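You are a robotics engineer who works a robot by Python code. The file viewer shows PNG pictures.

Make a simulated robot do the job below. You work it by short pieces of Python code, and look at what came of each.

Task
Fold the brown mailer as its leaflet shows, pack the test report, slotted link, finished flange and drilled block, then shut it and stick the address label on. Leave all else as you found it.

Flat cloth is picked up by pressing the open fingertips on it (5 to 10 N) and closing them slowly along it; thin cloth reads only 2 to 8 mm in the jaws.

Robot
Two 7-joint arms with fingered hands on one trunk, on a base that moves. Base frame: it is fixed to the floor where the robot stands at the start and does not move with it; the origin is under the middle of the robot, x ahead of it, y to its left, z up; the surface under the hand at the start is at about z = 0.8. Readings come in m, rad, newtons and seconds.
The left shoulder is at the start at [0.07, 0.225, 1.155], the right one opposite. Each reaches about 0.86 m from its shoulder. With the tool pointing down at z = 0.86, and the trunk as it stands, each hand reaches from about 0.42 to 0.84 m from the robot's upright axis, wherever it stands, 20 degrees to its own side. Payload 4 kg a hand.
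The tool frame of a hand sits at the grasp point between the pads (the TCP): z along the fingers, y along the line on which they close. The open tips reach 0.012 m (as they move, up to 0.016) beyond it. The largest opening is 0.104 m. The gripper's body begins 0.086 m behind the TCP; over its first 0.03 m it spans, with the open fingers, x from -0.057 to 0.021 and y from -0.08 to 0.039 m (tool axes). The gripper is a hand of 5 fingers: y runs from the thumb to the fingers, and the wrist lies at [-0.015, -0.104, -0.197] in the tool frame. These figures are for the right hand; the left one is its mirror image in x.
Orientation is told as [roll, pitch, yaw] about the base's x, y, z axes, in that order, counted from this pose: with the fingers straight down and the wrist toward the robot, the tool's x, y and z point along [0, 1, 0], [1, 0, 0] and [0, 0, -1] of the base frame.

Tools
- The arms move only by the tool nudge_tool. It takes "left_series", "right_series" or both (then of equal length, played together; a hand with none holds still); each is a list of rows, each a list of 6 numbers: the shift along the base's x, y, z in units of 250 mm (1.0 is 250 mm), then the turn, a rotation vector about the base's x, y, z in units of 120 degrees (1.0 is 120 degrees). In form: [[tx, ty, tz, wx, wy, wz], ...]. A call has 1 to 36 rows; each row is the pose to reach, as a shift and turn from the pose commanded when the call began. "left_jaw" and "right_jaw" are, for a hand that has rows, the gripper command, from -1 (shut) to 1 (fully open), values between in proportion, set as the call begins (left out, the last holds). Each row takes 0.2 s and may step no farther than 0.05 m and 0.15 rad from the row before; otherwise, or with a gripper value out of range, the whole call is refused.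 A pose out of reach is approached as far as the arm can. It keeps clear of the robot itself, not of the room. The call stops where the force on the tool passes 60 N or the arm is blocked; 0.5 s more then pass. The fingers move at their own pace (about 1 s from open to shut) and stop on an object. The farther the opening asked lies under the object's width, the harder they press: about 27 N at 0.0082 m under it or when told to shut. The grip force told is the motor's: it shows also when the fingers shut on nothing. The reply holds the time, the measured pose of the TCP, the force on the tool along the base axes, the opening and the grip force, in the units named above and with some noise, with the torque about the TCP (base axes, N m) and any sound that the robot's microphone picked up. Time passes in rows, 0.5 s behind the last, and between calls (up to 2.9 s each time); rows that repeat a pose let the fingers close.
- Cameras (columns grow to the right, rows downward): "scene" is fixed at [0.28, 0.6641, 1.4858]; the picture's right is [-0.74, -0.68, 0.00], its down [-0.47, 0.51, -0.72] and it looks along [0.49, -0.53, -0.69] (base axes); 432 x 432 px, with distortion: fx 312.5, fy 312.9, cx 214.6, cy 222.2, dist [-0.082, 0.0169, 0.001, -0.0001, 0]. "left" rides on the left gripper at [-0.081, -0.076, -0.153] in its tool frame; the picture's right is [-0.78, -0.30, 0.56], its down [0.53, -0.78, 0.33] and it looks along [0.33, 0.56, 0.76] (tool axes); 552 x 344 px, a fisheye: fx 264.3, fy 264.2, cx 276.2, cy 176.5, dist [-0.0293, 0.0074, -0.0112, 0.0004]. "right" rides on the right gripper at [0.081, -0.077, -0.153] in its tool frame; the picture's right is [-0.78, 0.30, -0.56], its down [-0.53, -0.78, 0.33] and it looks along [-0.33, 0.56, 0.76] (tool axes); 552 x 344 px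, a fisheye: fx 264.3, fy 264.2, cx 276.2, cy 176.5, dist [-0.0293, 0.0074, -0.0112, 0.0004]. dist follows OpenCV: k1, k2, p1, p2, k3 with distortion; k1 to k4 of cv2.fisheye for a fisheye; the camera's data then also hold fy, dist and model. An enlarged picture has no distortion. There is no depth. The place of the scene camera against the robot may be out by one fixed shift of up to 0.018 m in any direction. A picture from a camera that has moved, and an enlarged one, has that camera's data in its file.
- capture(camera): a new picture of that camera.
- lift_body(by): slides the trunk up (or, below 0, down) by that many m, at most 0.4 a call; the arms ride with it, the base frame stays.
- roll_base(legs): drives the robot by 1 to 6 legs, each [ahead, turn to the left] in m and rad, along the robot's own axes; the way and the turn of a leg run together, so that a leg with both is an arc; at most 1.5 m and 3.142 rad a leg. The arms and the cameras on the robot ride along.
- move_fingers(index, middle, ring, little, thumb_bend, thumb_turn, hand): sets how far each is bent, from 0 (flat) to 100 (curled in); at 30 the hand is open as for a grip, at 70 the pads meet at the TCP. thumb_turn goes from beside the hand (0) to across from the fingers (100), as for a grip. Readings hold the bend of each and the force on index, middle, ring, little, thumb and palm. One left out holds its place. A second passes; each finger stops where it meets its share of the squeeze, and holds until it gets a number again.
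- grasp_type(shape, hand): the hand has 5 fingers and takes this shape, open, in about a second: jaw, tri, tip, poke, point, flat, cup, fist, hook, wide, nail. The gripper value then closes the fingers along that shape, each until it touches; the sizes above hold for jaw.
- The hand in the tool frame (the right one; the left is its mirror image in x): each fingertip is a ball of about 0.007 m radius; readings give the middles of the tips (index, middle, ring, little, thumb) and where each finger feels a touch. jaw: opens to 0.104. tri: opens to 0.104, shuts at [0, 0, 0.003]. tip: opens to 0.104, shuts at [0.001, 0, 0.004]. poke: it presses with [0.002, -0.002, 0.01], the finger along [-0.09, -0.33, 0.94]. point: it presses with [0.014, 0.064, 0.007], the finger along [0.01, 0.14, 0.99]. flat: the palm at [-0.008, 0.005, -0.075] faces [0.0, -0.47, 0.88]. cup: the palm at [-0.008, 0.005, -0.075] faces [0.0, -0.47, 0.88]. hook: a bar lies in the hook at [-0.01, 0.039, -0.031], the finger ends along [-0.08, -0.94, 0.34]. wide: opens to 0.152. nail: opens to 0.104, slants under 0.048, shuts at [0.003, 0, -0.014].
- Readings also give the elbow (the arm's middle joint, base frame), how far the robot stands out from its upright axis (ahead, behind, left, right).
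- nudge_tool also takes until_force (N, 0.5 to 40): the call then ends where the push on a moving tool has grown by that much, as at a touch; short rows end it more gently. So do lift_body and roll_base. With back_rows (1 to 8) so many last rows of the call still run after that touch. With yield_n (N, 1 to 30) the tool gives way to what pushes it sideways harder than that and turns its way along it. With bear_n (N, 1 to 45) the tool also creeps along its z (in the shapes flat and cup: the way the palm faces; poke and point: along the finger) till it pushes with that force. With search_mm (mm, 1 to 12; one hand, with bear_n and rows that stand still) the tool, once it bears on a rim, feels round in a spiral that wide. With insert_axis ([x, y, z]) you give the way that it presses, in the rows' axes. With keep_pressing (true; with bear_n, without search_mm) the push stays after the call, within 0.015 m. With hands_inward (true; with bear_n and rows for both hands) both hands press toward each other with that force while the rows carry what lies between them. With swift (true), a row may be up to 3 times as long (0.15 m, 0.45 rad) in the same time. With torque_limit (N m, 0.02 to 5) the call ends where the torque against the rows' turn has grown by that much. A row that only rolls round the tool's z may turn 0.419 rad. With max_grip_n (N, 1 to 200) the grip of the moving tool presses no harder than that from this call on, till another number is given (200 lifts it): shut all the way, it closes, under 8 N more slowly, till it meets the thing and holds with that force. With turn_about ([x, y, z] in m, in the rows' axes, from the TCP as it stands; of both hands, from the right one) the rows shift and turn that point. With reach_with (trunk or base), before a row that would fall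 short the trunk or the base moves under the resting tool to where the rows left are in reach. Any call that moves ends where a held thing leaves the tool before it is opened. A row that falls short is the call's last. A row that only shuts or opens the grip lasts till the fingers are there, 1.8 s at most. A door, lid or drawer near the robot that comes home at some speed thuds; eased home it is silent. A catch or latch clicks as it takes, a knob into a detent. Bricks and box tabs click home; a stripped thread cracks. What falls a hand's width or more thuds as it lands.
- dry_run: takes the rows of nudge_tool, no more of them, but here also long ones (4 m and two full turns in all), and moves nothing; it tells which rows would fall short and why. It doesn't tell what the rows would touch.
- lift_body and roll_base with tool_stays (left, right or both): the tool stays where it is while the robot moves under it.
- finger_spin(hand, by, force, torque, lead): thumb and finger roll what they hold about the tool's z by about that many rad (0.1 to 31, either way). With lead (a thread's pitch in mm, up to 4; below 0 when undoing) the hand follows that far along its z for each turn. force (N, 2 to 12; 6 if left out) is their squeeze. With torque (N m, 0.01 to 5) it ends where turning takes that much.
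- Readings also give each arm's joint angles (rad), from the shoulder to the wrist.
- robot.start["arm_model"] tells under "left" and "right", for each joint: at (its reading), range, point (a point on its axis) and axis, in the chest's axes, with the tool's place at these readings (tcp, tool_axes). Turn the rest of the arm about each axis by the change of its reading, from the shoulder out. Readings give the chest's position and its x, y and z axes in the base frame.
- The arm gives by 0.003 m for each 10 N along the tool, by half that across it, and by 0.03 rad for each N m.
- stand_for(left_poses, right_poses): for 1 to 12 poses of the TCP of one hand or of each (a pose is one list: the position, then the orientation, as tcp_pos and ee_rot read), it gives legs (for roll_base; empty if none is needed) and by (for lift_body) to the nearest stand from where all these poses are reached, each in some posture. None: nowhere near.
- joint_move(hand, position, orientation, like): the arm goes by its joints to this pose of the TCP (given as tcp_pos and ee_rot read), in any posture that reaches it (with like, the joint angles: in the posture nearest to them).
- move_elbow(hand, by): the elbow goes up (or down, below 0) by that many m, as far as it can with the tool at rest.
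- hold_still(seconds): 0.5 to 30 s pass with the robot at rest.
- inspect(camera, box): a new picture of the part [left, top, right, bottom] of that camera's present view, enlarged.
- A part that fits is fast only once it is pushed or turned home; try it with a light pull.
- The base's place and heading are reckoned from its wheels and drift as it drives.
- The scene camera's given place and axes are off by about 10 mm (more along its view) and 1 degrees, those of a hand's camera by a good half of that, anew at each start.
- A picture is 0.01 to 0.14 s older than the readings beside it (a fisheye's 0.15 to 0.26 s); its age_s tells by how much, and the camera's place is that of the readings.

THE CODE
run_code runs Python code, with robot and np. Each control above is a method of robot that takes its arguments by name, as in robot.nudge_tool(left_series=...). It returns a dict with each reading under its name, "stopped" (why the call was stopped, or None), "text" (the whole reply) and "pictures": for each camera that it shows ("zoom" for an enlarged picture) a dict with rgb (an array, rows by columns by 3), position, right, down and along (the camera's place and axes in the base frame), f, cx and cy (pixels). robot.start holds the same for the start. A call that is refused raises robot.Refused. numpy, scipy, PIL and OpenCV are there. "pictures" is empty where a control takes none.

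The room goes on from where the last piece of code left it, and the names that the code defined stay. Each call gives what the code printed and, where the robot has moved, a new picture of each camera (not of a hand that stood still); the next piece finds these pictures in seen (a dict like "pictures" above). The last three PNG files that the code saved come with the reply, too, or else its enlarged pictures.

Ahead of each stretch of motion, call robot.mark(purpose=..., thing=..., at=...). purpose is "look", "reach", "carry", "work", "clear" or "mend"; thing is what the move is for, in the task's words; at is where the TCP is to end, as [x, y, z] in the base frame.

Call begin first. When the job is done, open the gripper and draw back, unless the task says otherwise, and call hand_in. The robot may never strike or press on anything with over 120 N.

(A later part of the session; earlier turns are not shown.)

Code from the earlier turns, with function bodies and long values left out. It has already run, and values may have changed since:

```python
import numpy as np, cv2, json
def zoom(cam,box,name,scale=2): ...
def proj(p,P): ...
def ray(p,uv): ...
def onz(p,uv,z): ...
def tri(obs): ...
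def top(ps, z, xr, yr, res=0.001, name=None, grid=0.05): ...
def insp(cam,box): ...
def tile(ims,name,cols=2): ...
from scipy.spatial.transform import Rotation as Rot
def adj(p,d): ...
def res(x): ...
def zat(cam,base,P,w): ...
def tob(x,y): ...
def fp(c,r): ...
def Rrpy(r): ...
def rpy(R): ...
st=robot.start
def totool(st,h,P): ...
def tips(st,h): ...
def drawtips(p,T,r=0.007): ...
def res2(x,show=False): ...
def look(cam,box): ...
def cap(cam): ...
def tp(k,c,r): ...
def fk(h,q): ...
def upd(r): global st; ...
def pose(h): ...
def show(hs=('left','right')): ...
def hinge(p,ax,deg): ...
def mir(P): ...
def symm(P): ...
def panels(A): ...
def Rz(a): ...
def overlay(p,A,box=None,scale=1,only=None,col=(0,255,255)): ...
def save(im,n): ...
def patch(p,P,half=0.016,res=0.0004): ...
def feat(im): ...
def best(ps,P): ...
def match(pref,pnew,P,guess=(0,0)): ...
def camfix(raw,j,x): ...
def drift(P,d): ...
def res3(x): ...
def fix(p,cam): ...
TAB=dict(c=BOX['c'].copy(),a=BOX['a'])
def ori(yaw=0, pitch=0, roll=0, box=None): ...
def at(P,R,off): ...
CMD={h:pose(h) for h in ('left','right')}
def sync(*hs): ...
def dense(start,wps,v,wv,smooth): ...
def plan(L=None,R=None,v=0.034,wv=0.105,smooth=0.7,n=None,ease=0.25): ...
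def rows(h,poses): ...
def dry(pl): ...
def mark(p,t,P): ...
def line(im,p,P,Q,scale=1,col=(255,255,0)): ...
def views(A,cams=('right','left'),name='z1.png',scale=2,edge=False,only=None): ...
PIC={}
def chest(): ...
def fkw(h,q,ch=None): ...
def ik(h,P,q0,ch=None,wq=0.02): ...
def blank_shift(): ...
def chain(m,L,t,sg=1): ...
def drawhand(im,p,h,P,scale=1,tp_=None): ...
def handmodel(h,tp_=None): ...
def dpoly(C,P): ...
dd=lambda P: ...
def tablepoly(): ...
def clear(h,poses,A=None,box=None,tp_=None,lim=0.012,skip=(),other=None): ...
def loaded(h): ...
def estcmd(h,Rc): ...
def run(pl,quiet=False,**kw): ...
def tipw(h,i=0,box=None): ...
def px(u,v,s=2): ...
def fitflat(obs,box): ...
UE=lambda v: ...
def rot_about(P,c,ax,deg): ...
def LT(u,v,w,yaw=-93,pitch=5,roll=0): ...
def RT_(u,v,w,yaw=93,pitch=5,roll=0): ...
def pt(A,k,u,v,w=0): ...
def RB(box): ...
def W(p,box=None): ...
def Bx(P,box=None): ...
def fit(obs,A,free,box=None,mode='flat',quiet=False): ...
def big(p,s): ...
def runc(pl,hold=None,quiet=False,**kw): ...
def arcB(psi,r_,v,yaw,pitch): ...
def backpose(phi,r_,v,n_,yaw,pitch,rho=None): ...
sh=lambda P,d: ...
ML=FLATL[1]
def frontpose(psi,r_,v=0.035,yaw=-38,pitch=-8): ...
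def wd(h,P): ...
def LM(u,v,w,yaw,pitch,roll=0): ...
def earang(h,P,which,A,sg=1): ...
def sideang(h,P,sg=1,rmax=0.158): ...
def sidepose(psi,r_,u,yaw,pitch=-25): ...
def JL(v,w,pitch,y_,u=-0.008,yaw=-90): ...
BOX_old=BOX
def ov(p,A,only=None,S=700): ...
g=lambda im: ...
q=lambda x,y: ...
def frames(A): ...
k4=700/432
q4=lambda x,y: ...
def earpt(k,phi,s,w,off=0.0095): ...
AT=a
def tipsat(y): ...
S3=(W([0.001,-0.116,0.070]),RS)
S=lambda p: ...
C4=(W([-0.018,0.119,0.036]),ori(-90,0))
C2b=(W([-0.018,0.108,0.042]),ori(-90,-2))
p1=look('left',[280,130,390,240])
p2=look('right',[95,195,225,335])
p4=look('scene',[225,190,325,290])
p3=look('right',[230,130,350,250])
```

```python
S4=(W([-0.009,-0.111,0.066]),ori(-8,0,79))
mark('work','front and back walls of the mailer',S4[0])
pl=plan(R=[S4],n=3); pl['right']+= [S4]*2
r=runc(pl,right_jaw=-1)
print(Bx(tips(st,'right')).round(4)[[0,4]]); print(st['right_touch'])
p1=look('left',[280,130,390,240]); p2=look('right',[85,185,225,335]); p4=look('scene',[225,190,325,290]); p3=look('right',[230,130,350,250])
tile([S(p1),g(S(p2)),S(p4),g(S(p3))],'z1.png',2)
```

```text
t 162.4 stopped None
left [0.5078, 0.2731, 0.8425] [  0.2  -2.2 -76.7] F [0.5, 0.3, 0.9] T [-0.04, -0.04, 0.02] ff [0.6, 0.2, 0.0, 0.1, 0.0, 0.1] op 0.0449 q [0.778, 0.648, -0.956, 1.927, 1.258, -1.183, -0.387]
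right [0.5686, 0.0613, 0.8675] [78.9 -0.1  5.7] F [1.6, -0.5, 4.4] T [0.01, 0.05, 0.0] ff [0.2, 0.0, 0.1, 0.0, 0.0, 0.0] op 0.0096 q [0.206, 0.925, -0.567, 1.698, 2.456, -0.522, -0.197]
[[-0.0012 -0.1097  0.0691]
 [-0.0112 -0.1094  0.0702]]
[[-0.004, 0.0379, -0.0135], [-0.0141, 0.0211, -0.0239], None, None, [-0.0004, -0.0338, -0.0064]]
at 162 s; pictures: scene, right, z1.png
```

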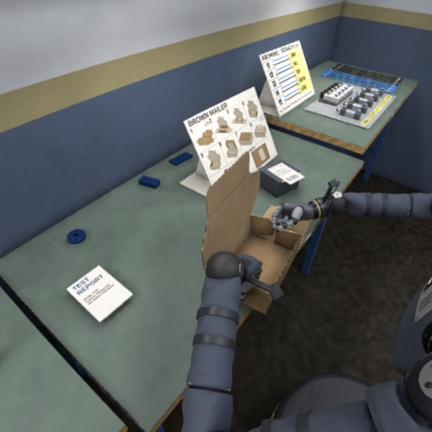

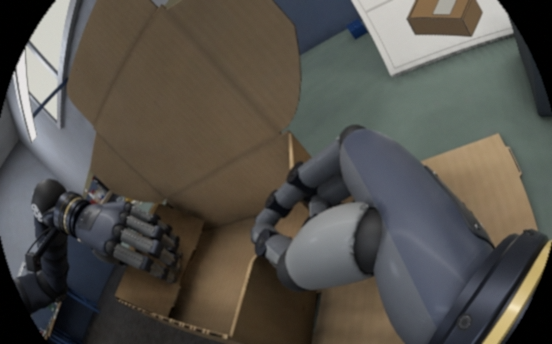

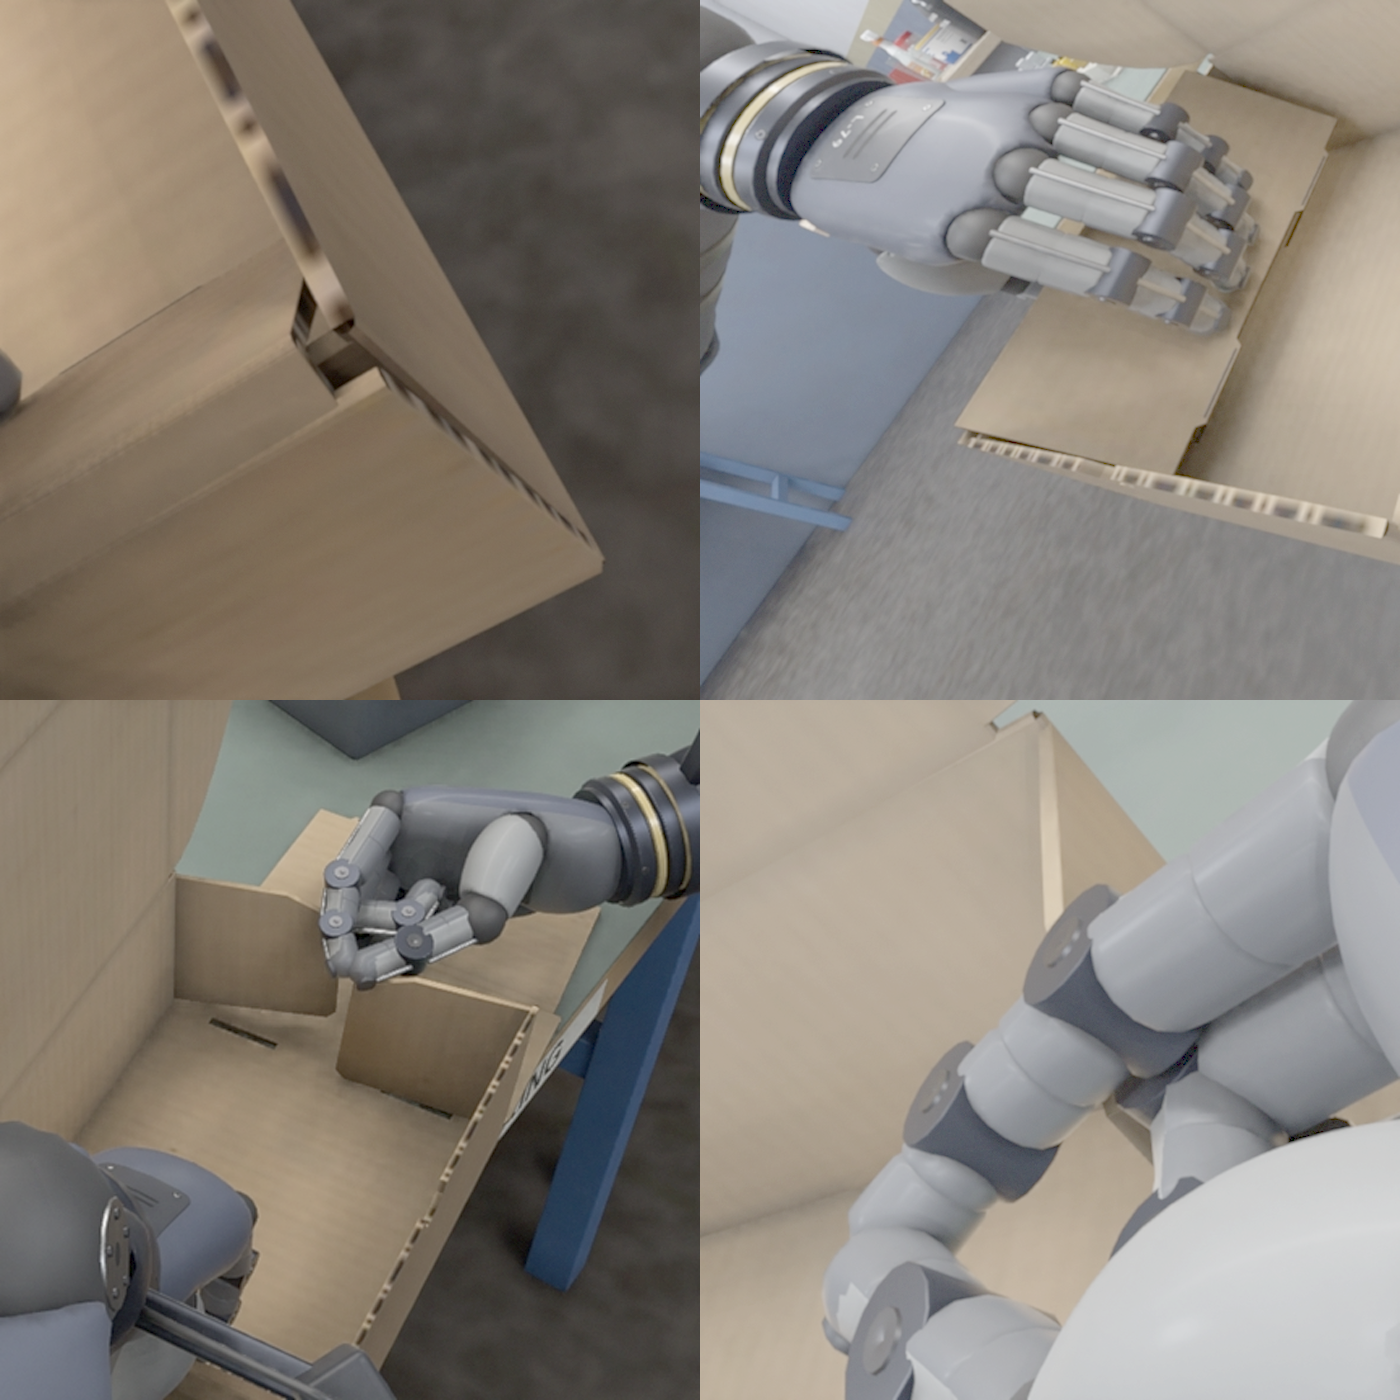

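```python
q4=lambda x,y:((x+.5)/k4-.5,(y-700+.5)/k4-.5)
obs=[(p4,q4(176,876),'b',0.157,-0.121),(p4,q4(175,997),'base',0.080,-0.121),(p4,q4(243,1033),'base',0.042,-0.117),(p4,q4(417,1102),'base',-0.042,-0.117),(p4,q4(536,1009),'f',-0.157,-0.121),(p4,q4(334,1012),'beR',0.0858,-0.195),(p4,q4(339,1072),'feR',-0.0858,-0.195),
(p3,q(1040-700,713-700),'b',0.157,-0.121),(p1,q(603,567),'oL',-0.08,0.1253),(p1,q(381,368),'oL',-0.08,0.202),(p1,q(352,322),'f',-0.157,0.121),(p2,q(1210-700,60),'b',0.157,0.121),(p2,q(1337-700,118),'iL',0.0735,0.2842),(p2,q(958-700,428),'iL',-0.0765,0.209)]
b,a=fit(obs,dict(AT,iL=145),['f','b','feR','beR','oL','iL'],mode='flat')
```

```text
res mm [3.  1.2 0.5 0.5 1.9 0.4 0.7 0.6 0.1 1.5 0.9 1.5 1.1 2.9]
{'b': 84.7, 'lid': 0.0, 'dL': 27.5, 'beL': 90.0, 'f': 90.1, 'feL': 90.0, 'oL': 88.9, 'iL': 136.9, 'feR': 97.7, 'beR': 76.4} shift [-0.0026  0.0018  0.    ] turn -0.7 [0. 0.]
at 162 s; pictures: none, as the robot has not moved
```

```python
BOX=b; AT=a; U=RB(BOX)[:,0]; V=RB(BOX)[:,1]
C4=(W([-0.016,0.119,0.036]),ori(-90,0))
mark('work','left inner wall of the mailer',C4[0])
r=runc({'left':plan(L=[C4],n=3)['left']+[C4]*2},left_jaw=-1,max_grip_n=20)
print(Bx(tips(st,'left')).round(4)); print(r['text'][-300:])
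p1=look('left',[280,130,390,240]); p2=look('right',[85,185,225,335]); p4=look('scene',[225,190,325,290])
tile([S(p1),g(S(p2)),S(p4)],'z1.png',2)
```

```text
t 164.7 stopped None
left [0.5037, 0.2865, 0.8379] [  0.1   0.  -77.1] F [-0.9, 1.6, 0.2] T [-0.03, 0.0, -0.01] ff [4.9, 0.7, 0.4, 0.1, 7.8, 0.1] op 0.0264 q [0.782, 0.667, -0.963, 1.929, 1.264, -1.208, -0.4]
right [0.5682, 0.0601, 0.8679] [78.8 -0.1  5.7] F [-0.3, -0.4, 3.3] T [0.0, 0.02, 0.0] ff [1.4, 0.0, 0.1, 0.0, 0.0, 0.1] op 0.003 q [0.204, 0.925, -0.567, 1.698, 2.457, -0.522, -0.197]
[[-0.0227  0.0997  0.0325]
 [-0.0052  0.0986  0.0344]
 [ 0.0101  0.0993  0.0362]
 [ 0.0251  0.0958  0.0483]
 [-0.0175  0.1214  0.0384]]
n about the tool's z of: [2.967, -1.745]
trunk travel left (down, up): [-0.651, 0.289]
robot x, y, heading: [0.0563, 0.2031, 0.047]
stands out: [0.55, 0.27, 0.493, 0.561]
chest position: [0.0573, 0.2029, 1.1549]
chest axes: [[0.999, 0.0436, 0.0004], [-0.0436, 0.999, -0.0003], [-0.0004, 0.0002, 1.0]]
at 165 s; pictures: scene, right, left, z1.png
```

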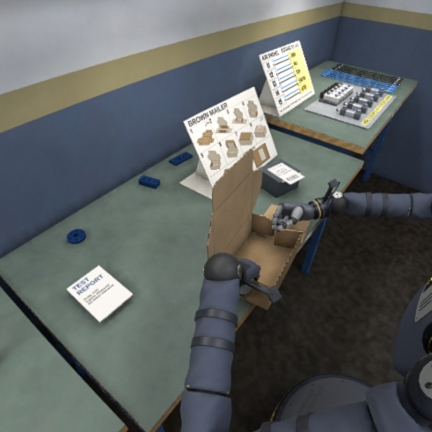

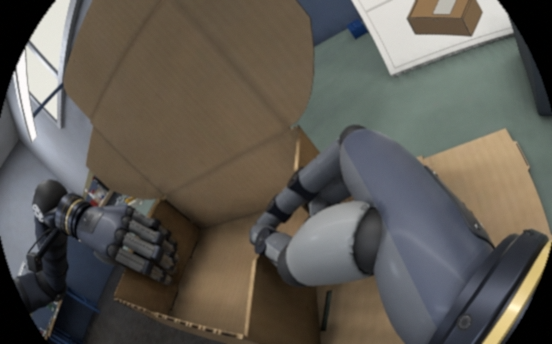

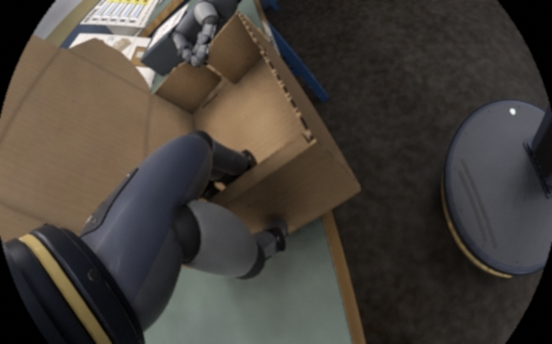

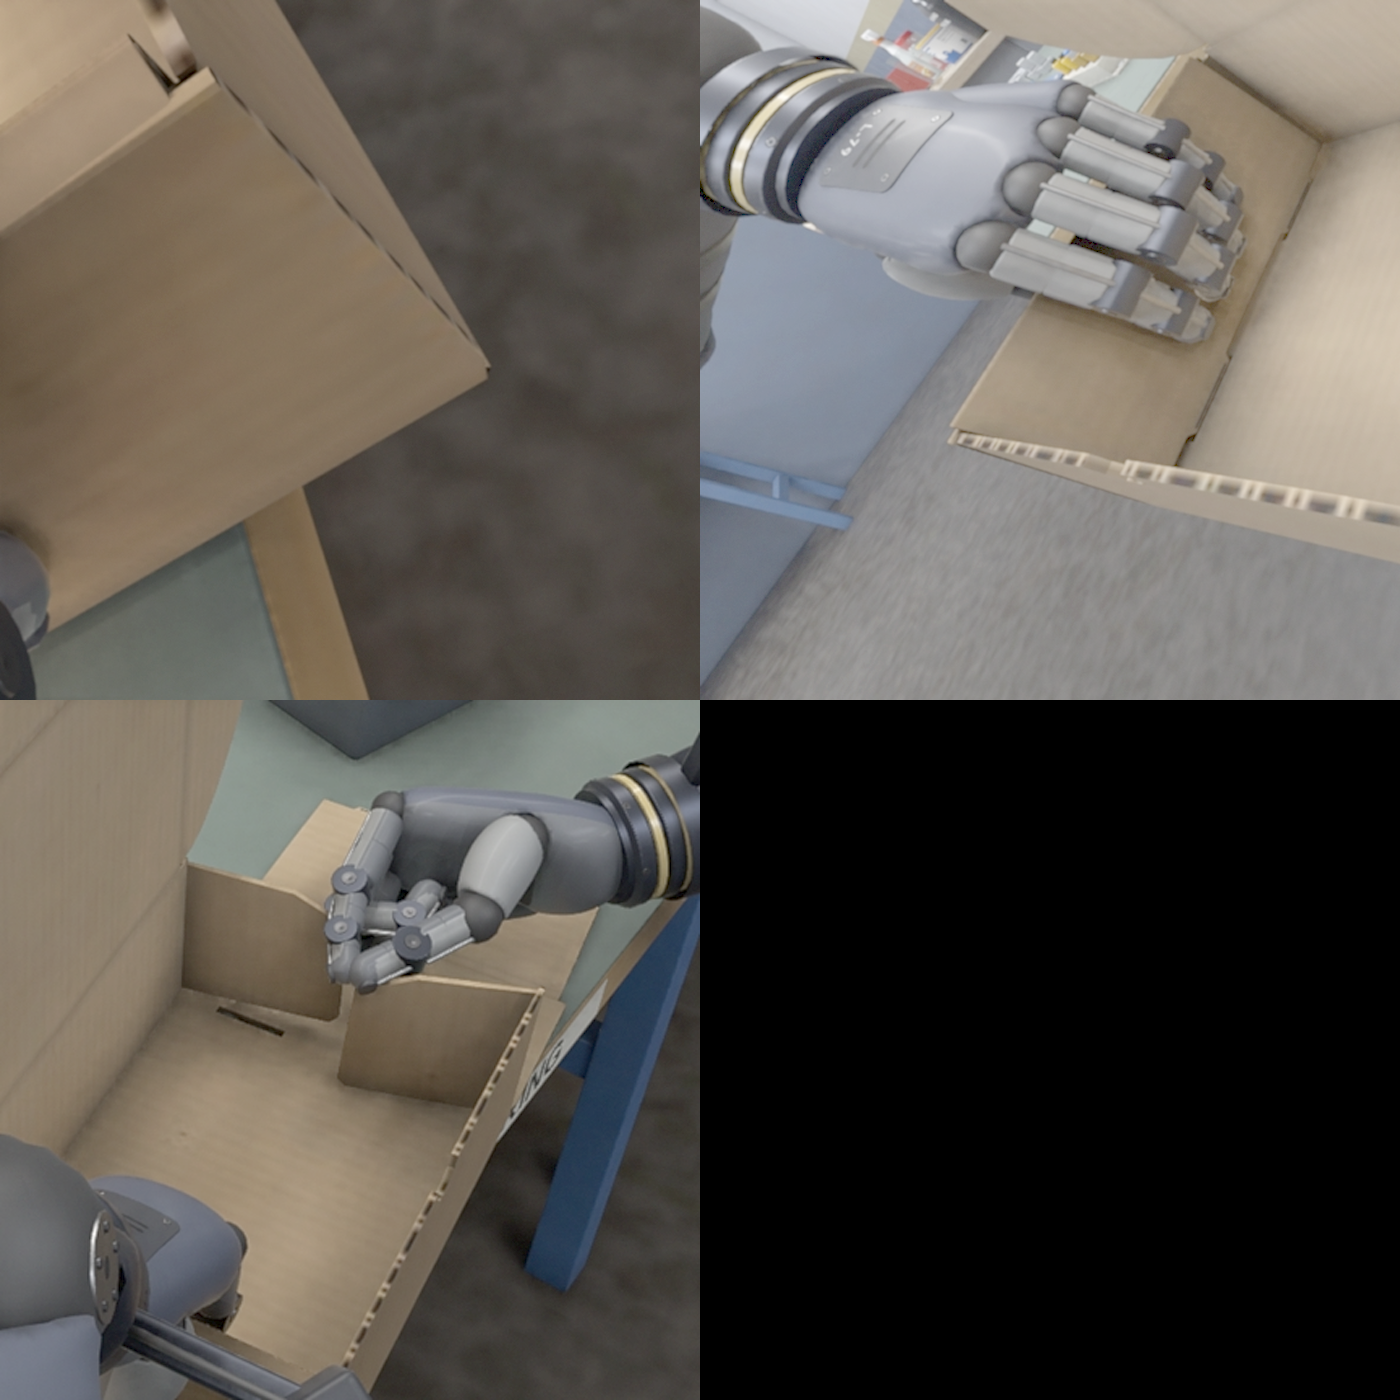

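```python
print(r['text']); print([k for k in r if 'sound' in k or 'hear' in k])
p2=look('right',[160,210,220,330]); 
pa=look('right',[165,275,205,315]); pb=look('right',[180,215,220,255])
tile([g(S(pa)),g(S(pb))],'z1.png',2)
```

```text
time: 164.7
left_tcp_pos: [0.5037, 0.2865, 0.8379]
left_ee_rot: [0.001, 0.0, -1.346]
left_ft_force: [-0.9, 1.6, 0.2]
left_mean force: [-0.21, -0.2, 0.37]
left_ft_torque: [-0.03, 0.0, -0.01]
left_opening: 0.0264
left_gripper_force: 20.2
left_shape: jaw
left_bend: [60.0, 59.0, 59.0, 58.0, 81.0, 100.0]
left_finger forces: [4.9, 0.7, 0.4, 0.1, 7.8, 0.1]
left_fingertips: [[-0.006, 0.0212, 0.0038], [0.0115, 0.0223, 0.0019], [0.0268, 0.0217, 0.0001], [0.0418, 0.0252, -0.012], [-0.0008, -0.0005, -0.0021]]
left_touch: [[-0.006, 0.0159, 0.0033], [0.0103, 0.0157, 0.002], -, -, [-0.0012, 0.0045, -0.0016]]
left_joint angles: [0.782, 0.667, -0.963, 1.929, 1.264, -1.208, -0.4]
left_elbow: [0.3085, 0.6301, 0.9693]
right_tcp_pos: [0.5682, 0.0601, 0.8679]
right_ee_rot: [1.376, -0.001, 0.099]
right_ft_force: [-0.3, -0.4, 3.3]
right_mean force: [0.98, 0.13, 3.41]
right_ft_torque: [0.0, 0.02, 0.0]
right_opening: 0.003
right_gripper_force: 18.0
right_shape: tip
right_bend: [71.0, 100.0, 100.0, 100.0, 70.0, 100.0]
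right_finger forces: [1.4, 0.0, 0.1, 0.0, 0.0, 0.1]
right_fingertips: [[0.0017, 0.0049, 0.0033], [-0.0083, -0.0037, -0.0575], [-0.0258, -0.0042, -0.0663], [-0.0373, -0.0067, -0.0708], [0.0038, -0.0034, 0.0008]]
right_touch: [[-0.0028, 0.0207, -0.0211], -, -, -, -]
right_joint angles: [0.204, 0.925, -0.567, 1.698, 2.457, -0.522, -0.197]
right_elbow: [0.2074, -0.2717, 0.9549]
left joints allow a turn about the tool's z of: [2.967, -1.745]
trunk travel left (down, up): [-0.651, 0.289]
robot x, y, heading: [0.0563, 0.2031, 0.047]
stands out: [0.55, 0.27, 0.493, 0.561]
chest position: [0.0573, 0.2029, 1.1549]
chest axes: [[0.999, 0.0436, 0.0004], [-0.0436, 0.999, -0.0003], [-0.0004, 0.0002, 1.0]]
[]
at 165 s; pictures: z1.png
```

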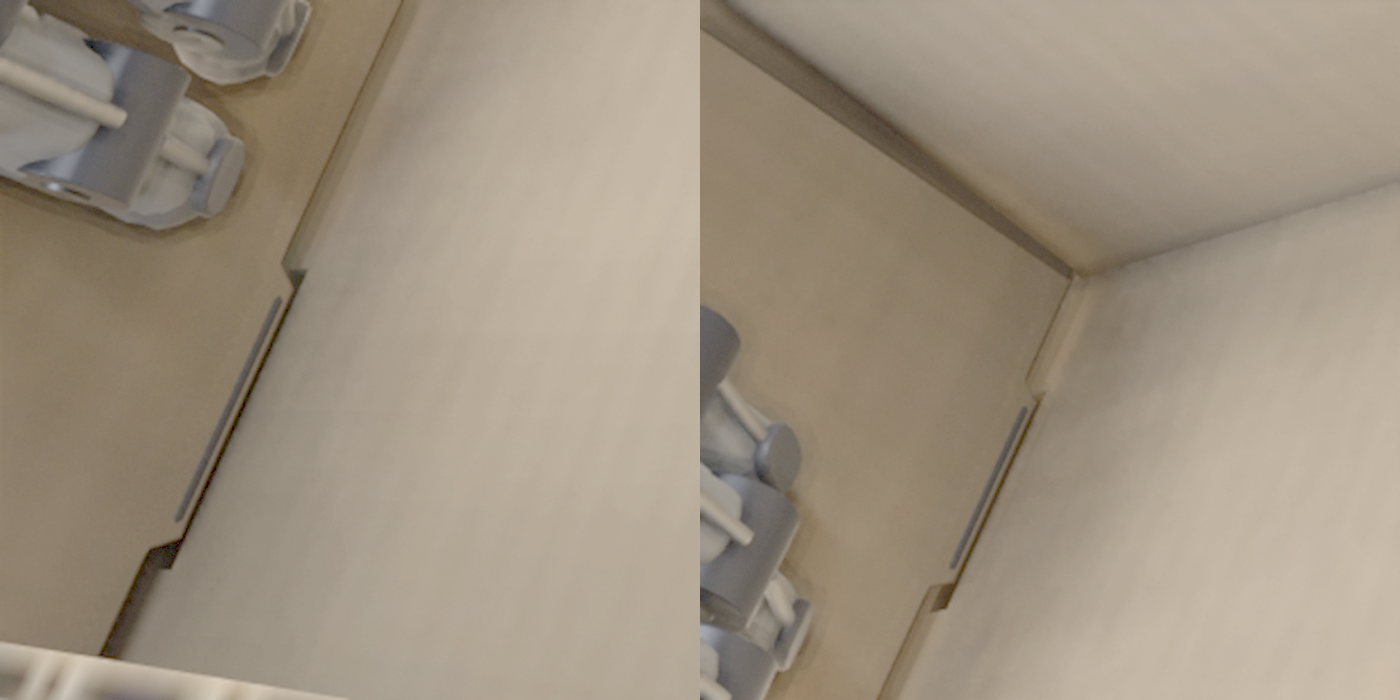

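```python
pl=plan(R=[(W([-0.012,-0.125,0.095]),ori(-10,0,79)),(W([-0.07,-0.19,0.095]),ori(-25,0,75))],v=0.03)
print(clear('right',pl['right'],dict(AT,f=90,b=88),lim=0.02))
mark('clear','right ears of the mailer',pl['right'][-1][0])
r=runc(pl)
print(r['text'][:900])
views(dict(AT,iL=180,f=88,b=88),('right','left'))
pa=look('scene',[200,215,310,325]); save(g(big(pa,2)),'z2.png')
```

```text
{'feR': (np.float64(16.8), 'thumb3', 0)}
right off by [ 0.0439  0.0774 -0.0172] 0.287
NOTE ['stopped in row 3 (right hand): the held thing left the tool; the commanded pose is now the measured one']
t 167.9 stopped None
left [0.5053, 0.2852, 0.8374] [  0.1   0.1 -77.1] F [-0.6, 0.2, 0.2] T [0.04, 0.01, -0.04] ff [6.9, 3.2, 1.3, 0.6, 11.9, 0.1] op 0.0168 q [0.784, 0.665, -0.965, 1.929, 1.264, -1.21, -0.4]
right [0.5179, -0.0298, 0.897] [ 75.2  -0.3 -12.6] F [-0.5, 0.3, 0.5] T [-0.04, 0.01, 0.02] ff [0.1, 0.0, 0.0, 0.0, 0.0, 0.0] op 0.0001 q [-0.49, 1.066, 0.042, 2.042, 2.457, -0.243, -0.161]
time: 167.9
left_tcp_pos: [0.5053, 0.2852, 0.8374]
left_ee_rot: [0.002, 0.001, -1.346]
left_ft_force: [-0.6, 0.2, 0.2]
left_ft_torque: [0.04, 0.01, -0.04]
left_opening: 0.0168
left_gripper_force: 20.4
left_shape: jaw
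left_bend: [63.0, 63.0, 62.0, 63.0, 75.0, 100.0]
left_finger forces: [6.9, 3.2, 1.3, 0.6, 11.9, 0.1]
left_fingertips: [[-0.0057, 0.017, 0.0024], [0.0115, 0.0179, 0.0016], [0.0275, 0.0178, -0.0009], [0.0431, 0.0185, -0.012], [0.0, -0.0022, -0.0002]]
left_touch: [[-0.0057, 0.0135, 0.003], [0.0112, 0.012, 0.0026], [0.0269, 0.0132, -0.0013], [0.0433, 0.0131, -0.012], [0.0005, 0.0031, 0.0006]]
left_joint angles: [0.784, 0.665, -0.965, 1.929, 1.264, -1.21, -0.4]
left_elbow: [0.3086, 0.6277, 0.9709]
right_tcp_pos: [0.5179, -0.0298, 0.897]
right_ee_rot: [1.312, -0.006, -0.22]
right_ft_force: [-0.5, 0.3, 0.5]
right_ft_torque: [-0.04, 0.01, 0.02]
right_opening: 0.0001
right_gripper_fo
at 168 s; pictures: scene, right, left, z1.png, z2.png
```

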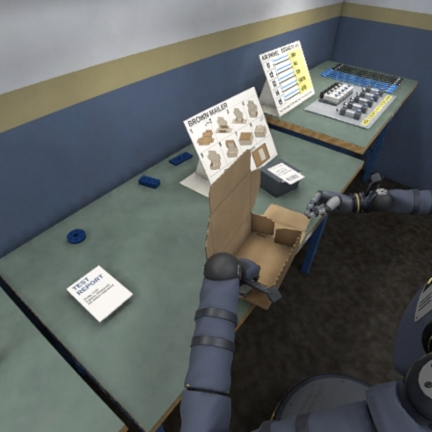

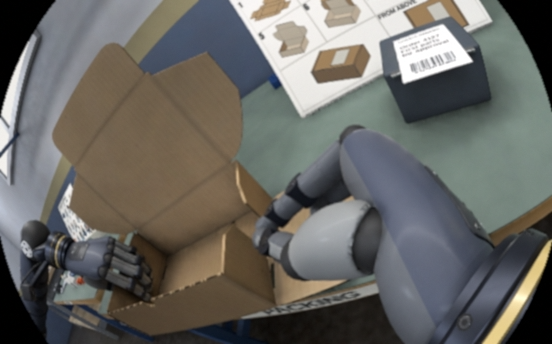

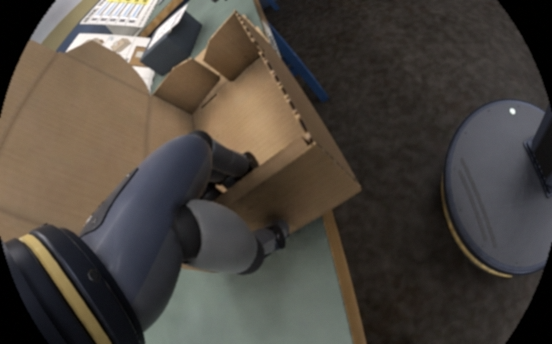

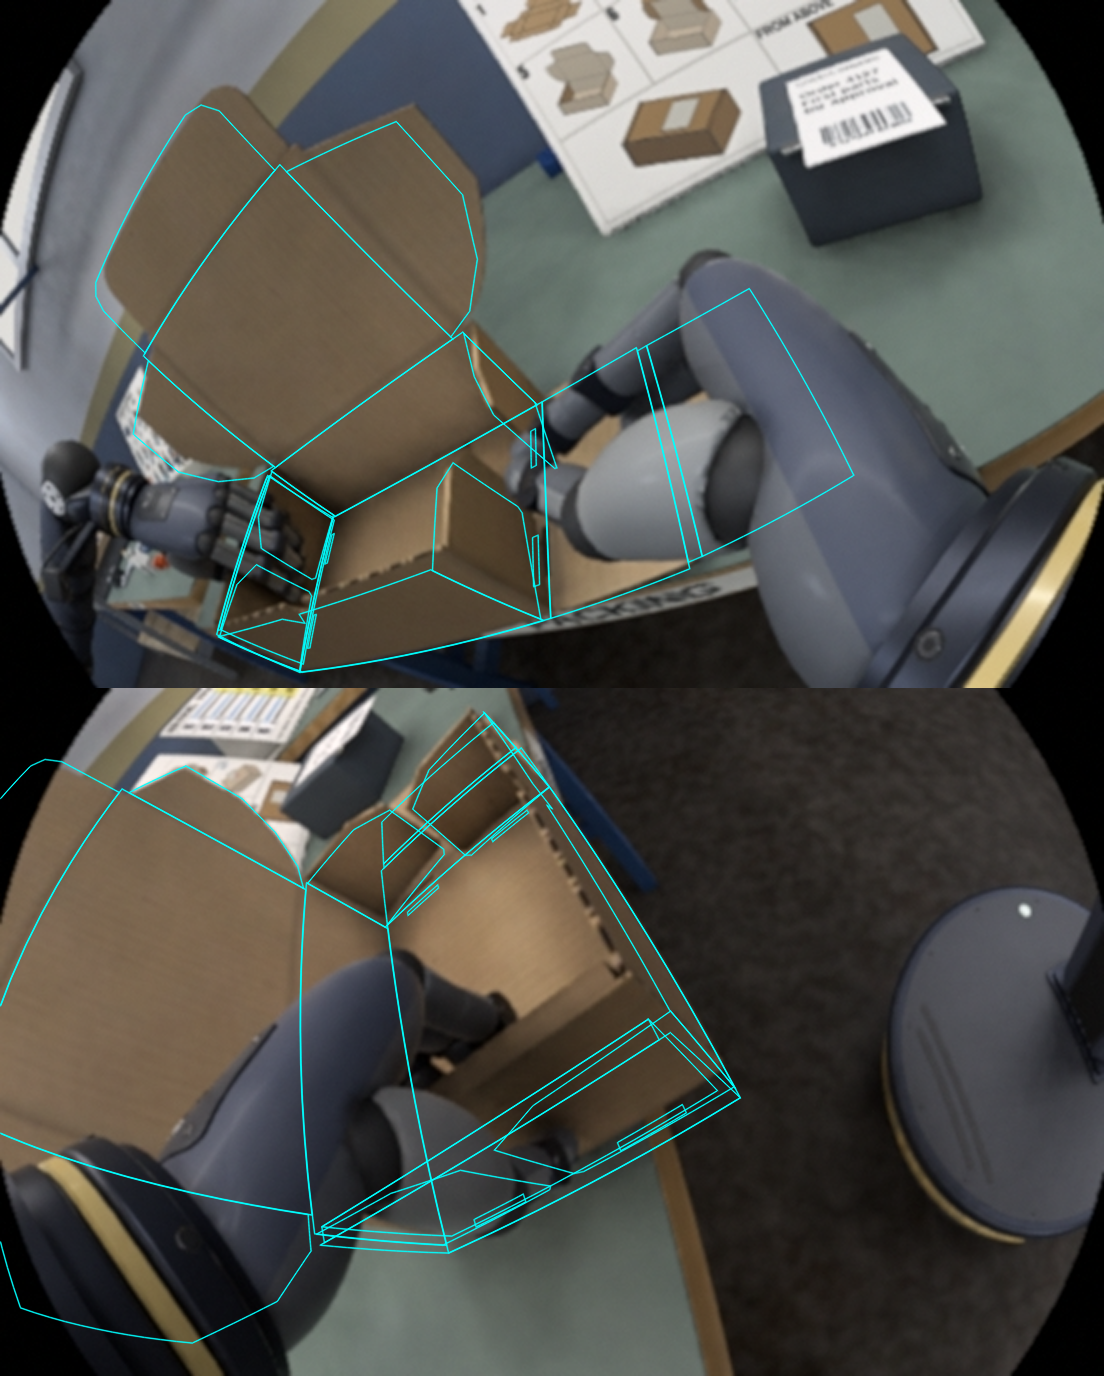

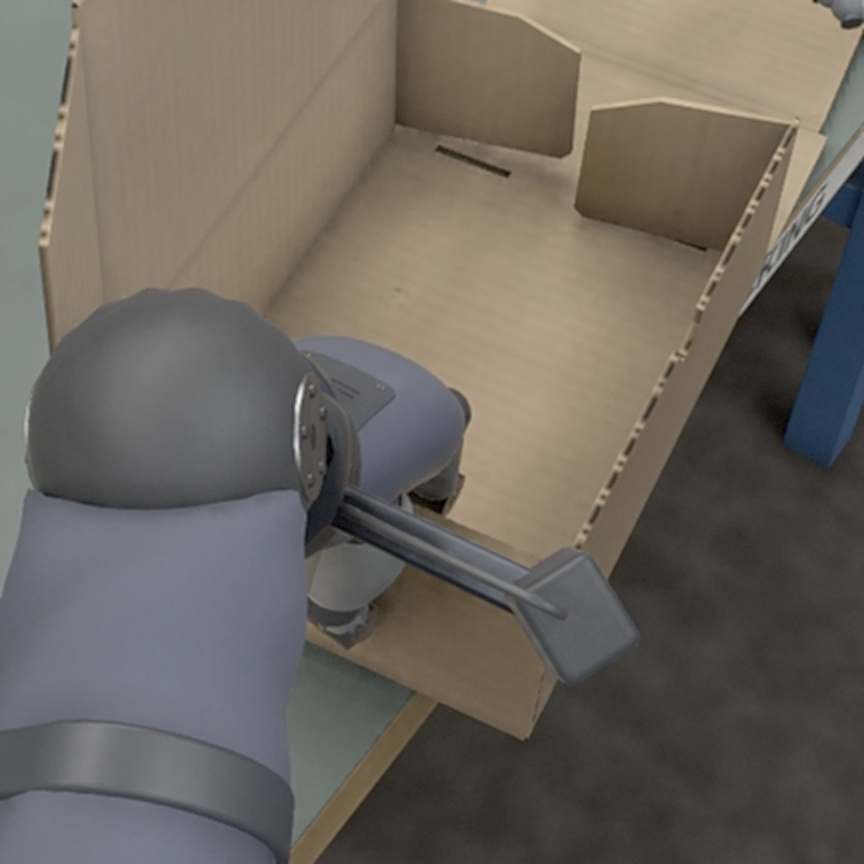

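```python
obs=[(pa,px(473,162),'base',0.042,-0.117),(pa,px(397,125),'base',0.080,-0.121),(pa,px(795,120),'f',-0.157,-0.121),(pa,px(527,738),'oL',-0.080,0.1253),(pa,px(572,153),'beR',0.0858,-0.195),(pa,px(578,212),'feR',-0.0858,-0.195),(pa,px(823,133),'oR',-0.080,-0.202),
(PIC['left'],px(718,1063-688),'oL',-0.080,0.1253),(PIC['left'],px(634,975-688),'oL',-0.080,0.202),(PIC['right'],px(415,104),'dR',0.2806,-0.1813),(PIC['right'],px(475,322),'b',0.157,-0.121)]
b,a=fit(obs,dict(AT,iL=180),['f','b','feR','beR','oL','lid'],mode='flat')
BOX=b; AT=a; U=RB(BOX)[:,0]; V=RB(BOX)[:,1]
print(Bx(tips(st,'left')).round(4)); print([round(UE(v),3) for v in (0.125,0,-0.125,-0.28)], np.degrees(BOX['a']-TAB['a']))
views(AT,('right','left'),edge=True)
for nm in ('out','up_'):
    print(nm); 
    for P in globals()[nm]: print(Bx(P[0]+P[1]@ML,BOX_old).round(3),np.degrees(rpy(Rz(-BOX_old['a'])@P[1])).round(0))
```

```text
res mm [2.4 3.3 0.7 1.  0.7 0.1 1.  3.4 0.8 0.4 0.8]
{'b': 90.5, 'lid': -5.8, 'dL': 27.5, 'beL': 90.0, 'f': 92.3, 'feL': 90.0, 'oL': 94.8, 'iL': 180.0, 'feR': 101.7, 'beR': 80.1} shift [ 0.0018 -0.0128  0.    ] turn 0.6 [0. 0.]
[[-0.0216  0.1153  0.0334]
 [-0.0044  0.1142  0.0342]
 [ 0.0116  0.1142  0.0367]
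 [ 0.0271  0.1134  0.0479]
 [-0.0158  0.1344  0.036 ]]
[np.float64(-0.027), np.float64(-0.046), np.float64(-0.064), np.float64(-0.087)] 8.536000864694644
out
[0.036 0.17  0.043] [  0. -16. -82.]
[-0.     0.27   0.042] [  0. -18. -70.]
[-0.064  0.318  0.025] [  0. -23. -58.]
[-0.066  0.312 -0.03 ] [ -0. -25. -56.]
[-0.054  0.255 -0.033] [ -0. -25. -56.]
up_
[-0.052  0.25   0.   ] [  0. -25. -57.]
[-0.047  0.24   0.042] [  0. -25. -62.]
[-0.03   0.214  0.075] [ -0. -25. -72.]
[-0.012  0.179  0.094] [  0. -25. -82.]
[-0.003  0.147  0.1  ] [ -0. -25. -88.]
[0.    0.122 0.098] [  0. -25. -90.]
at 168 s; pictures: z1.png
```

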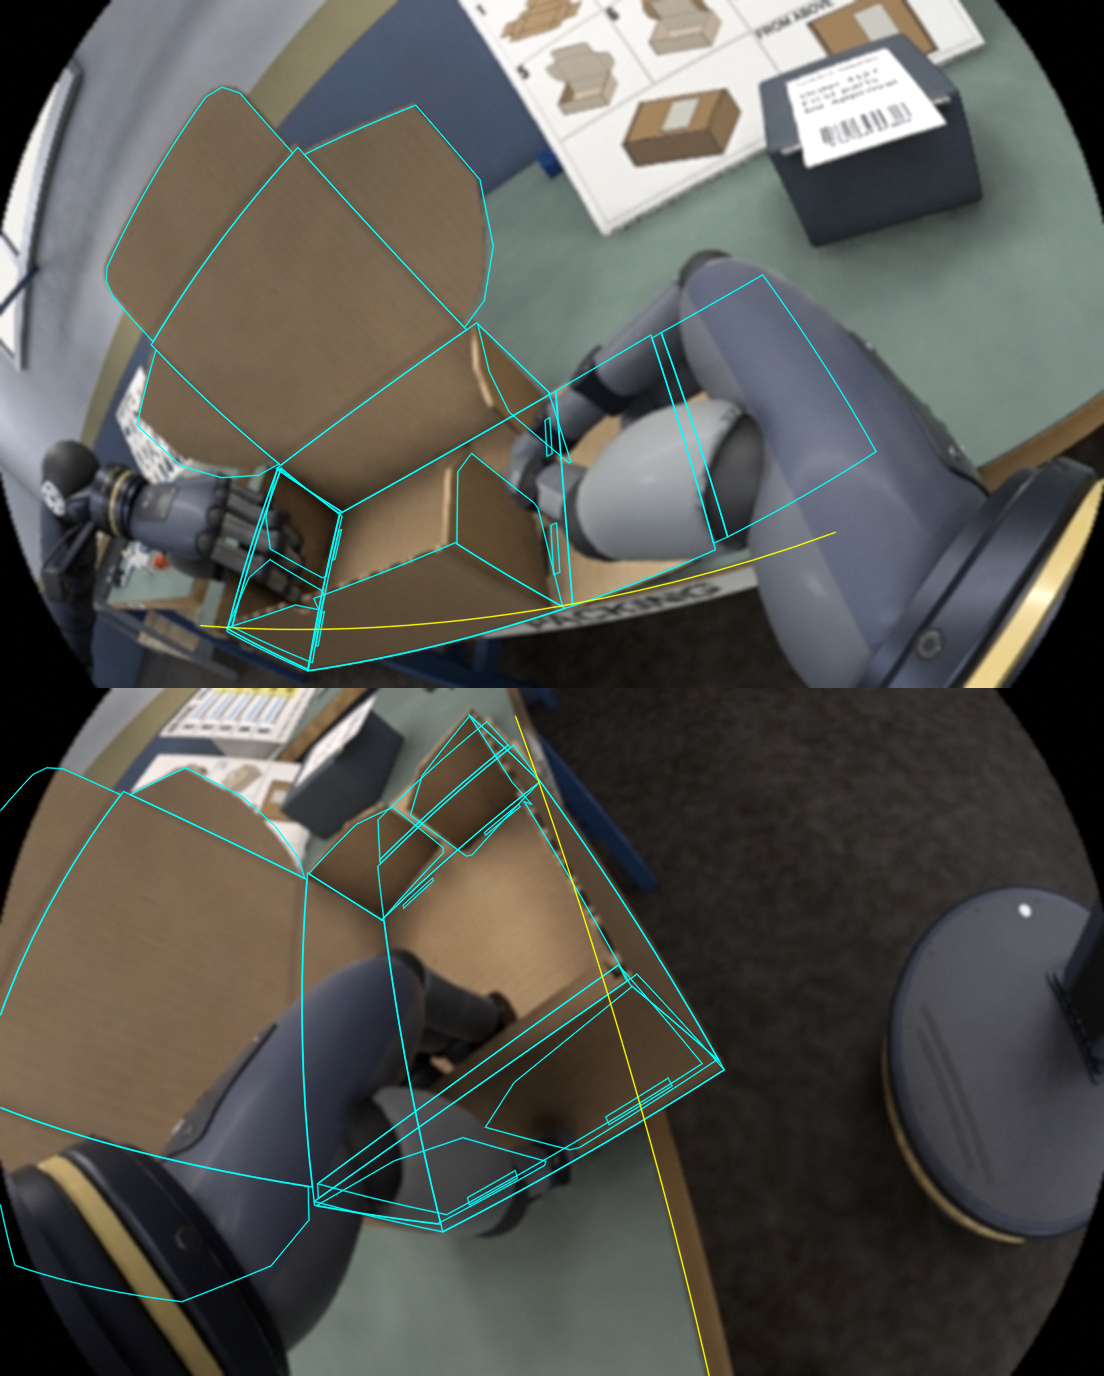

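```python
BOX=dict(BOX,c=BOX['c']+0.002*V)
AT.update(oL=90,f=90,b=90,feR=98,beR=82,lid=-4)
pc=CMD['left'][0]; dsh=-0.004*U+0.02*V
Lsw=sh(rot_about(CMD['left'],pc,[0,0,1],-9.0),dsh)
B2=dict(c=pc+Rz(np.radians(-9))@(BOX['c']-pc)+dsh,a=BOX['a']-np.radians(9))
BOX_pre=BOX; BOX=B2
print([round(UE(v),3) for v in (0.125,0,-0.125,-0.28)])
TJ=np.array([[0.0063,0.0364,0.0038],[-0.0109,0.0369,0.0043],[-0.0282,0.0382,-0.0003],[-0.0425,0.0392,-0.0115],[0,-0.0366,0.0034]])
def RI(u,v,w,R): return at(W([u,v,w]),R,TJ[0])
def JR(v,w,pitch,y_,u=-0.008,yaw=90): return at(W([u,v,w]),ori(yaw,pitch),[0,y_,0.005])
Ra=ori(-25,0,78)
PRE=RI(-0.112,-0.235,-0.012,Ra)
from scipy.spatial.transform import Slerp
Re=ori(90,-16); sl=Slerp([0,1],Rot.from_matrix([Ra,Re])); RS_=lambda t:sl(t).as_matrix()
arc=lambda ps,r_:(-(0.1253+r_*np.cos(np.radians(ps))),r_*np.sin(np.radians(ps)))
LIFT=[RI(-0.085,-0.235,-0.024,Ra),RI(-0.058,-0.232,-0.022,Ra)]+[RI(u_,*arc(ps,r_),RS_(t)) for ps,r_,u_,t in ((8,0.105,-0.056,0.03),(28,0.105,-0.05,0.12),(46,0.107,-0.04,0.28),(60,0.112,-0.025,0.52),(71,0.12,-0.01,0.78),(80,0.128,-0.002,1.0))]
for P in [PRE]+LIFT: print(Bx(P[0]+P[1]@TJ[0]).round(3),sideang('right',P,-1) if False else '',{k:(float(v[0]),v[1]) for k,v in clear('right',[P],AT,tp_=TJ,skip=('oR','iR','sR'),lim=0.02).items()})
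_st=st['right_fingertips']; st['right_fingertips']=TJ.tolist()
print([sideang('right',P,-1,rmax=0.162) for P in LIFT]); st['right_fingertips']=_st
qq=np.array(st['right_joint angles'])
for P in [PRE]+LIFT+[JR(-0.096,0.13,-14,0.037),JR(-0.066,0.062,-8,0.037),(W([-0.008,-0.12,0.036]),ori(90,0))]:
    o=ik('right',P,qq); qq=o[0]; print(np.round(qq,2),round(o[1],4))
TLc=np.array([[-0.006,0.02,0.004],[0.011,0.02,0.004],[0.028,0.021,0],[0.042,0.022,-0.012],[0,-0.02,0.003]])
for u_,v_,yw in ((-0.002,0.04,-90),(0.0,0.04,-75),(0.005,0.04,-65),(0.005,0.03,-55)):
    P=(W([u_,v_,0.008]),ori(yw,0)); print(u_,v_,yw,{k:(float(v[0]),v[1]) for k,v in clear('left',[P,sh(P,np.array([0,0,0.08]))],dict(AT,oR=90,iR=90),tp_=TLc,skip=('base','table'),lim=0.03).items()},ik('left',P,np.array(st['left_joint angles']))[0].round(2))
BOX=BOX_pre
```

```text
[np.float64(-0.033), np.float64(-0.032), np.float64(-0.031), np.float64(-0.03)]
[-0.112 -0.235 -0.012]  {}
[-0.085 -0.235 -0.024]  {}
[-0.058 -0.232 -0.022]  {}
[-0.056 -0.229  0.015]  {'table': (14.0, 'middle2')}
[-0.05  -0.218  0.049]  {'table': (13.9, 'little3')}
[-0.04  -0.2    0.077]  {}
[-0.025 -0.181  0.097]  {}
[-0.01  -0.164  0.113]  {}
[-0.002 -0.148  0.126]  {}
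[None, (1, 'index1', 0.153, -0.074), (15, 'index1', 0.154, -0.071), (32, 'index3', 0.105, -0.05), (50, 'index3', 0.107, -0.04), (64, 'index2', 0.13, -0.02), (76, 'index2', 0.138, -0.007), (87, 'middle2', 0.144, 0.015)]
[-0.83  0.52  0.26  1.91  2.49 -0.58 -0.63] 0.0
[-0.73  0.54  0.2   1.85  2.48 -0.56 -0.61] 0.0
[-0.65  0.57  0.15  1.83  2.47 -0.51 -0.57] 0.0
[-0.69  0.65  0.18  1.92  2.46 -0.48 -0.53] 0.0
[-0.67  0.74  0.21  1.96  2.44 -0.55 -0.55] 0.0
[-0.52  0.85  0.18  1.91  2.39 -0.71 -0.65] 0.0
[-0.17  0.96  0.02  1.79  2.27 -0.99 -0.81] 0.0
[ 0.29  0.94 -0.21  1.69  2.06 -1.31 -0.96] 0.0
[ 0.6   0.87 -0.39  1.68  1.87 -1.54 -1.1 ] 0.0
[ 0.63  0.82 -0.44  1.82  1.79 -1.49 -0.94] 0.0
[ 0.59  0.75 -0.57  1.82  1.59 -1.42 -0.93] 0.0
[ 0.61  0.75 -0.63  1.81  1.48 -1.45 -0.91] 0.0
-0.002 0.04 -90 {'b': (26.1, 'little1'), 'lid': (21.7, 'palm'), 'beL': (29.7, 'thumb1'), 'feL': (28.9, 'thumb1'), 'sL': (27.2, 'thumb1'), 'iL': (26.1, 'thumb1'), 'dL': (6.7, 'wrist')} [ 0.83  0.45 -1.06  1.73  1.24 -1.21 -0.53]
0.0 0.04 -75 {'b': (19.7, 'little1'), 'lid': (20.4, 'little1'), 'sL': (28.9, 'thumb1'), 'iL': (27.7, 'thumb1'), 'dL': (29.3, 'wrist')} [ 0.77  0.46 -1.04  1.83  1.03 -1.18 -0.2 ]
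0.005 0.04 -65 {'b': (12.3, 'little1'), 'lid': (14.4, 'little1')} [ 0.73  0.45 -1.01  1.87  0.87 -1.2  -0.01]
0.005 0.03 -55 {'b': (11.6, 'little1'), 'lid': (14.8, 'little1')} [ 0.68  0.4  -0.99  1.9   0.69 -1.26  0.19]
at 168 s; pictures: none, as the robot has not moved
```

```python
BOX=B2; U=RB(BOX)[:,0]; V=RB(BOX)[:,1]
PRE=RI(-0.118,-0.235,-0.018,Ra)
pl=plan(L=[Lsw],R=[RI(-0.118,-0.215,0.08,ori(-22,0,77)),PRE],v=0.026)
print(len(pl['right']),clear('right',pl['right'],AT,lim=0.02))
d=dry(pl)
if 'every row' in d['text']:
    mark('work','mailer',Lsw[0])
    r=runc(pl)
    r=upd(robot.grasp_type(shape='jaw',hand='right')); show()
    views(AT,('scene','left'),edge=True)
```

```text
10 {}
DRY every row is in reach
left fingertips at the last pose, as now bent (base frame): [[0.491, 0.286, 0.835], [0.508, 0.286, 0.836], [0.524, 0.287, 0.839], [0.54, 0.288, 0.85], [0.496, 0.305, 0.838]]
right fingertips at the last pose, as now bent (base frame): [[0.392, -0.057, 0.781], [0.364, -0.115, 0.784], [0.358, -0.122, 0.769], [0.354, -0.129, 0.758], [0.383, -0.055, 0.779]]
right off by [0.0013 0.0012 0.0025] 0.004
t 171.0 stopped None
left [0.4948, 0.3039, 0.836] [  0.2   0.1 -86.1] F [0.1, 0.3, 0.2] T [0.03, -0.04, 0.0] ff [8.0, 3.2, 0.9, 0.1, 12.2, 0.1] op 0.0156 q [0.787, 0.703, -0.955, 1.908, 1.393, -1.244, -0.606]
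right [0.3879, -0.0589, 0.7807] [ 77.9   0.1 -20.6] F [0.3, 0.0, 0.0] T [-0.01, 0.02, -0.01] ff [0.0, 0.1, 0.1, 0.0, 0.1, 0.0] op 0.0001 q [-0.813, 0.421, 0.312, 1.908, 2.337, -0.658, -0.52]
t 171.9 stopped None
left [0.4949, 0.3039, 0.8361] [  0.2   0.1 -86.1] F [1.1, 0.5, -0.2] T [0.03, 0.01, 0.02] ff [7.9, 3.1, 1.1, 0.0, 12.4, 0.0] op 0.0156 q [0.787, 0.703, -0.955, 1.908, 1.395, -1.244, -0.606]
right [0.3863, -0.0605, 0.78] [ 77.9   0.1 -20.6] F [0.2, 0.7, -0.6] T [-0.03, -0.03, -0.02] ff [0.0, 0.0, 0.0, 0.1, 0.0, 0.0] op 0.0973 q [-0.813, 0.421, 0.314, 1.906, 2.339, -0.66, -0.52]
at 172 s; pictures: scene, right, left, z1.png
```

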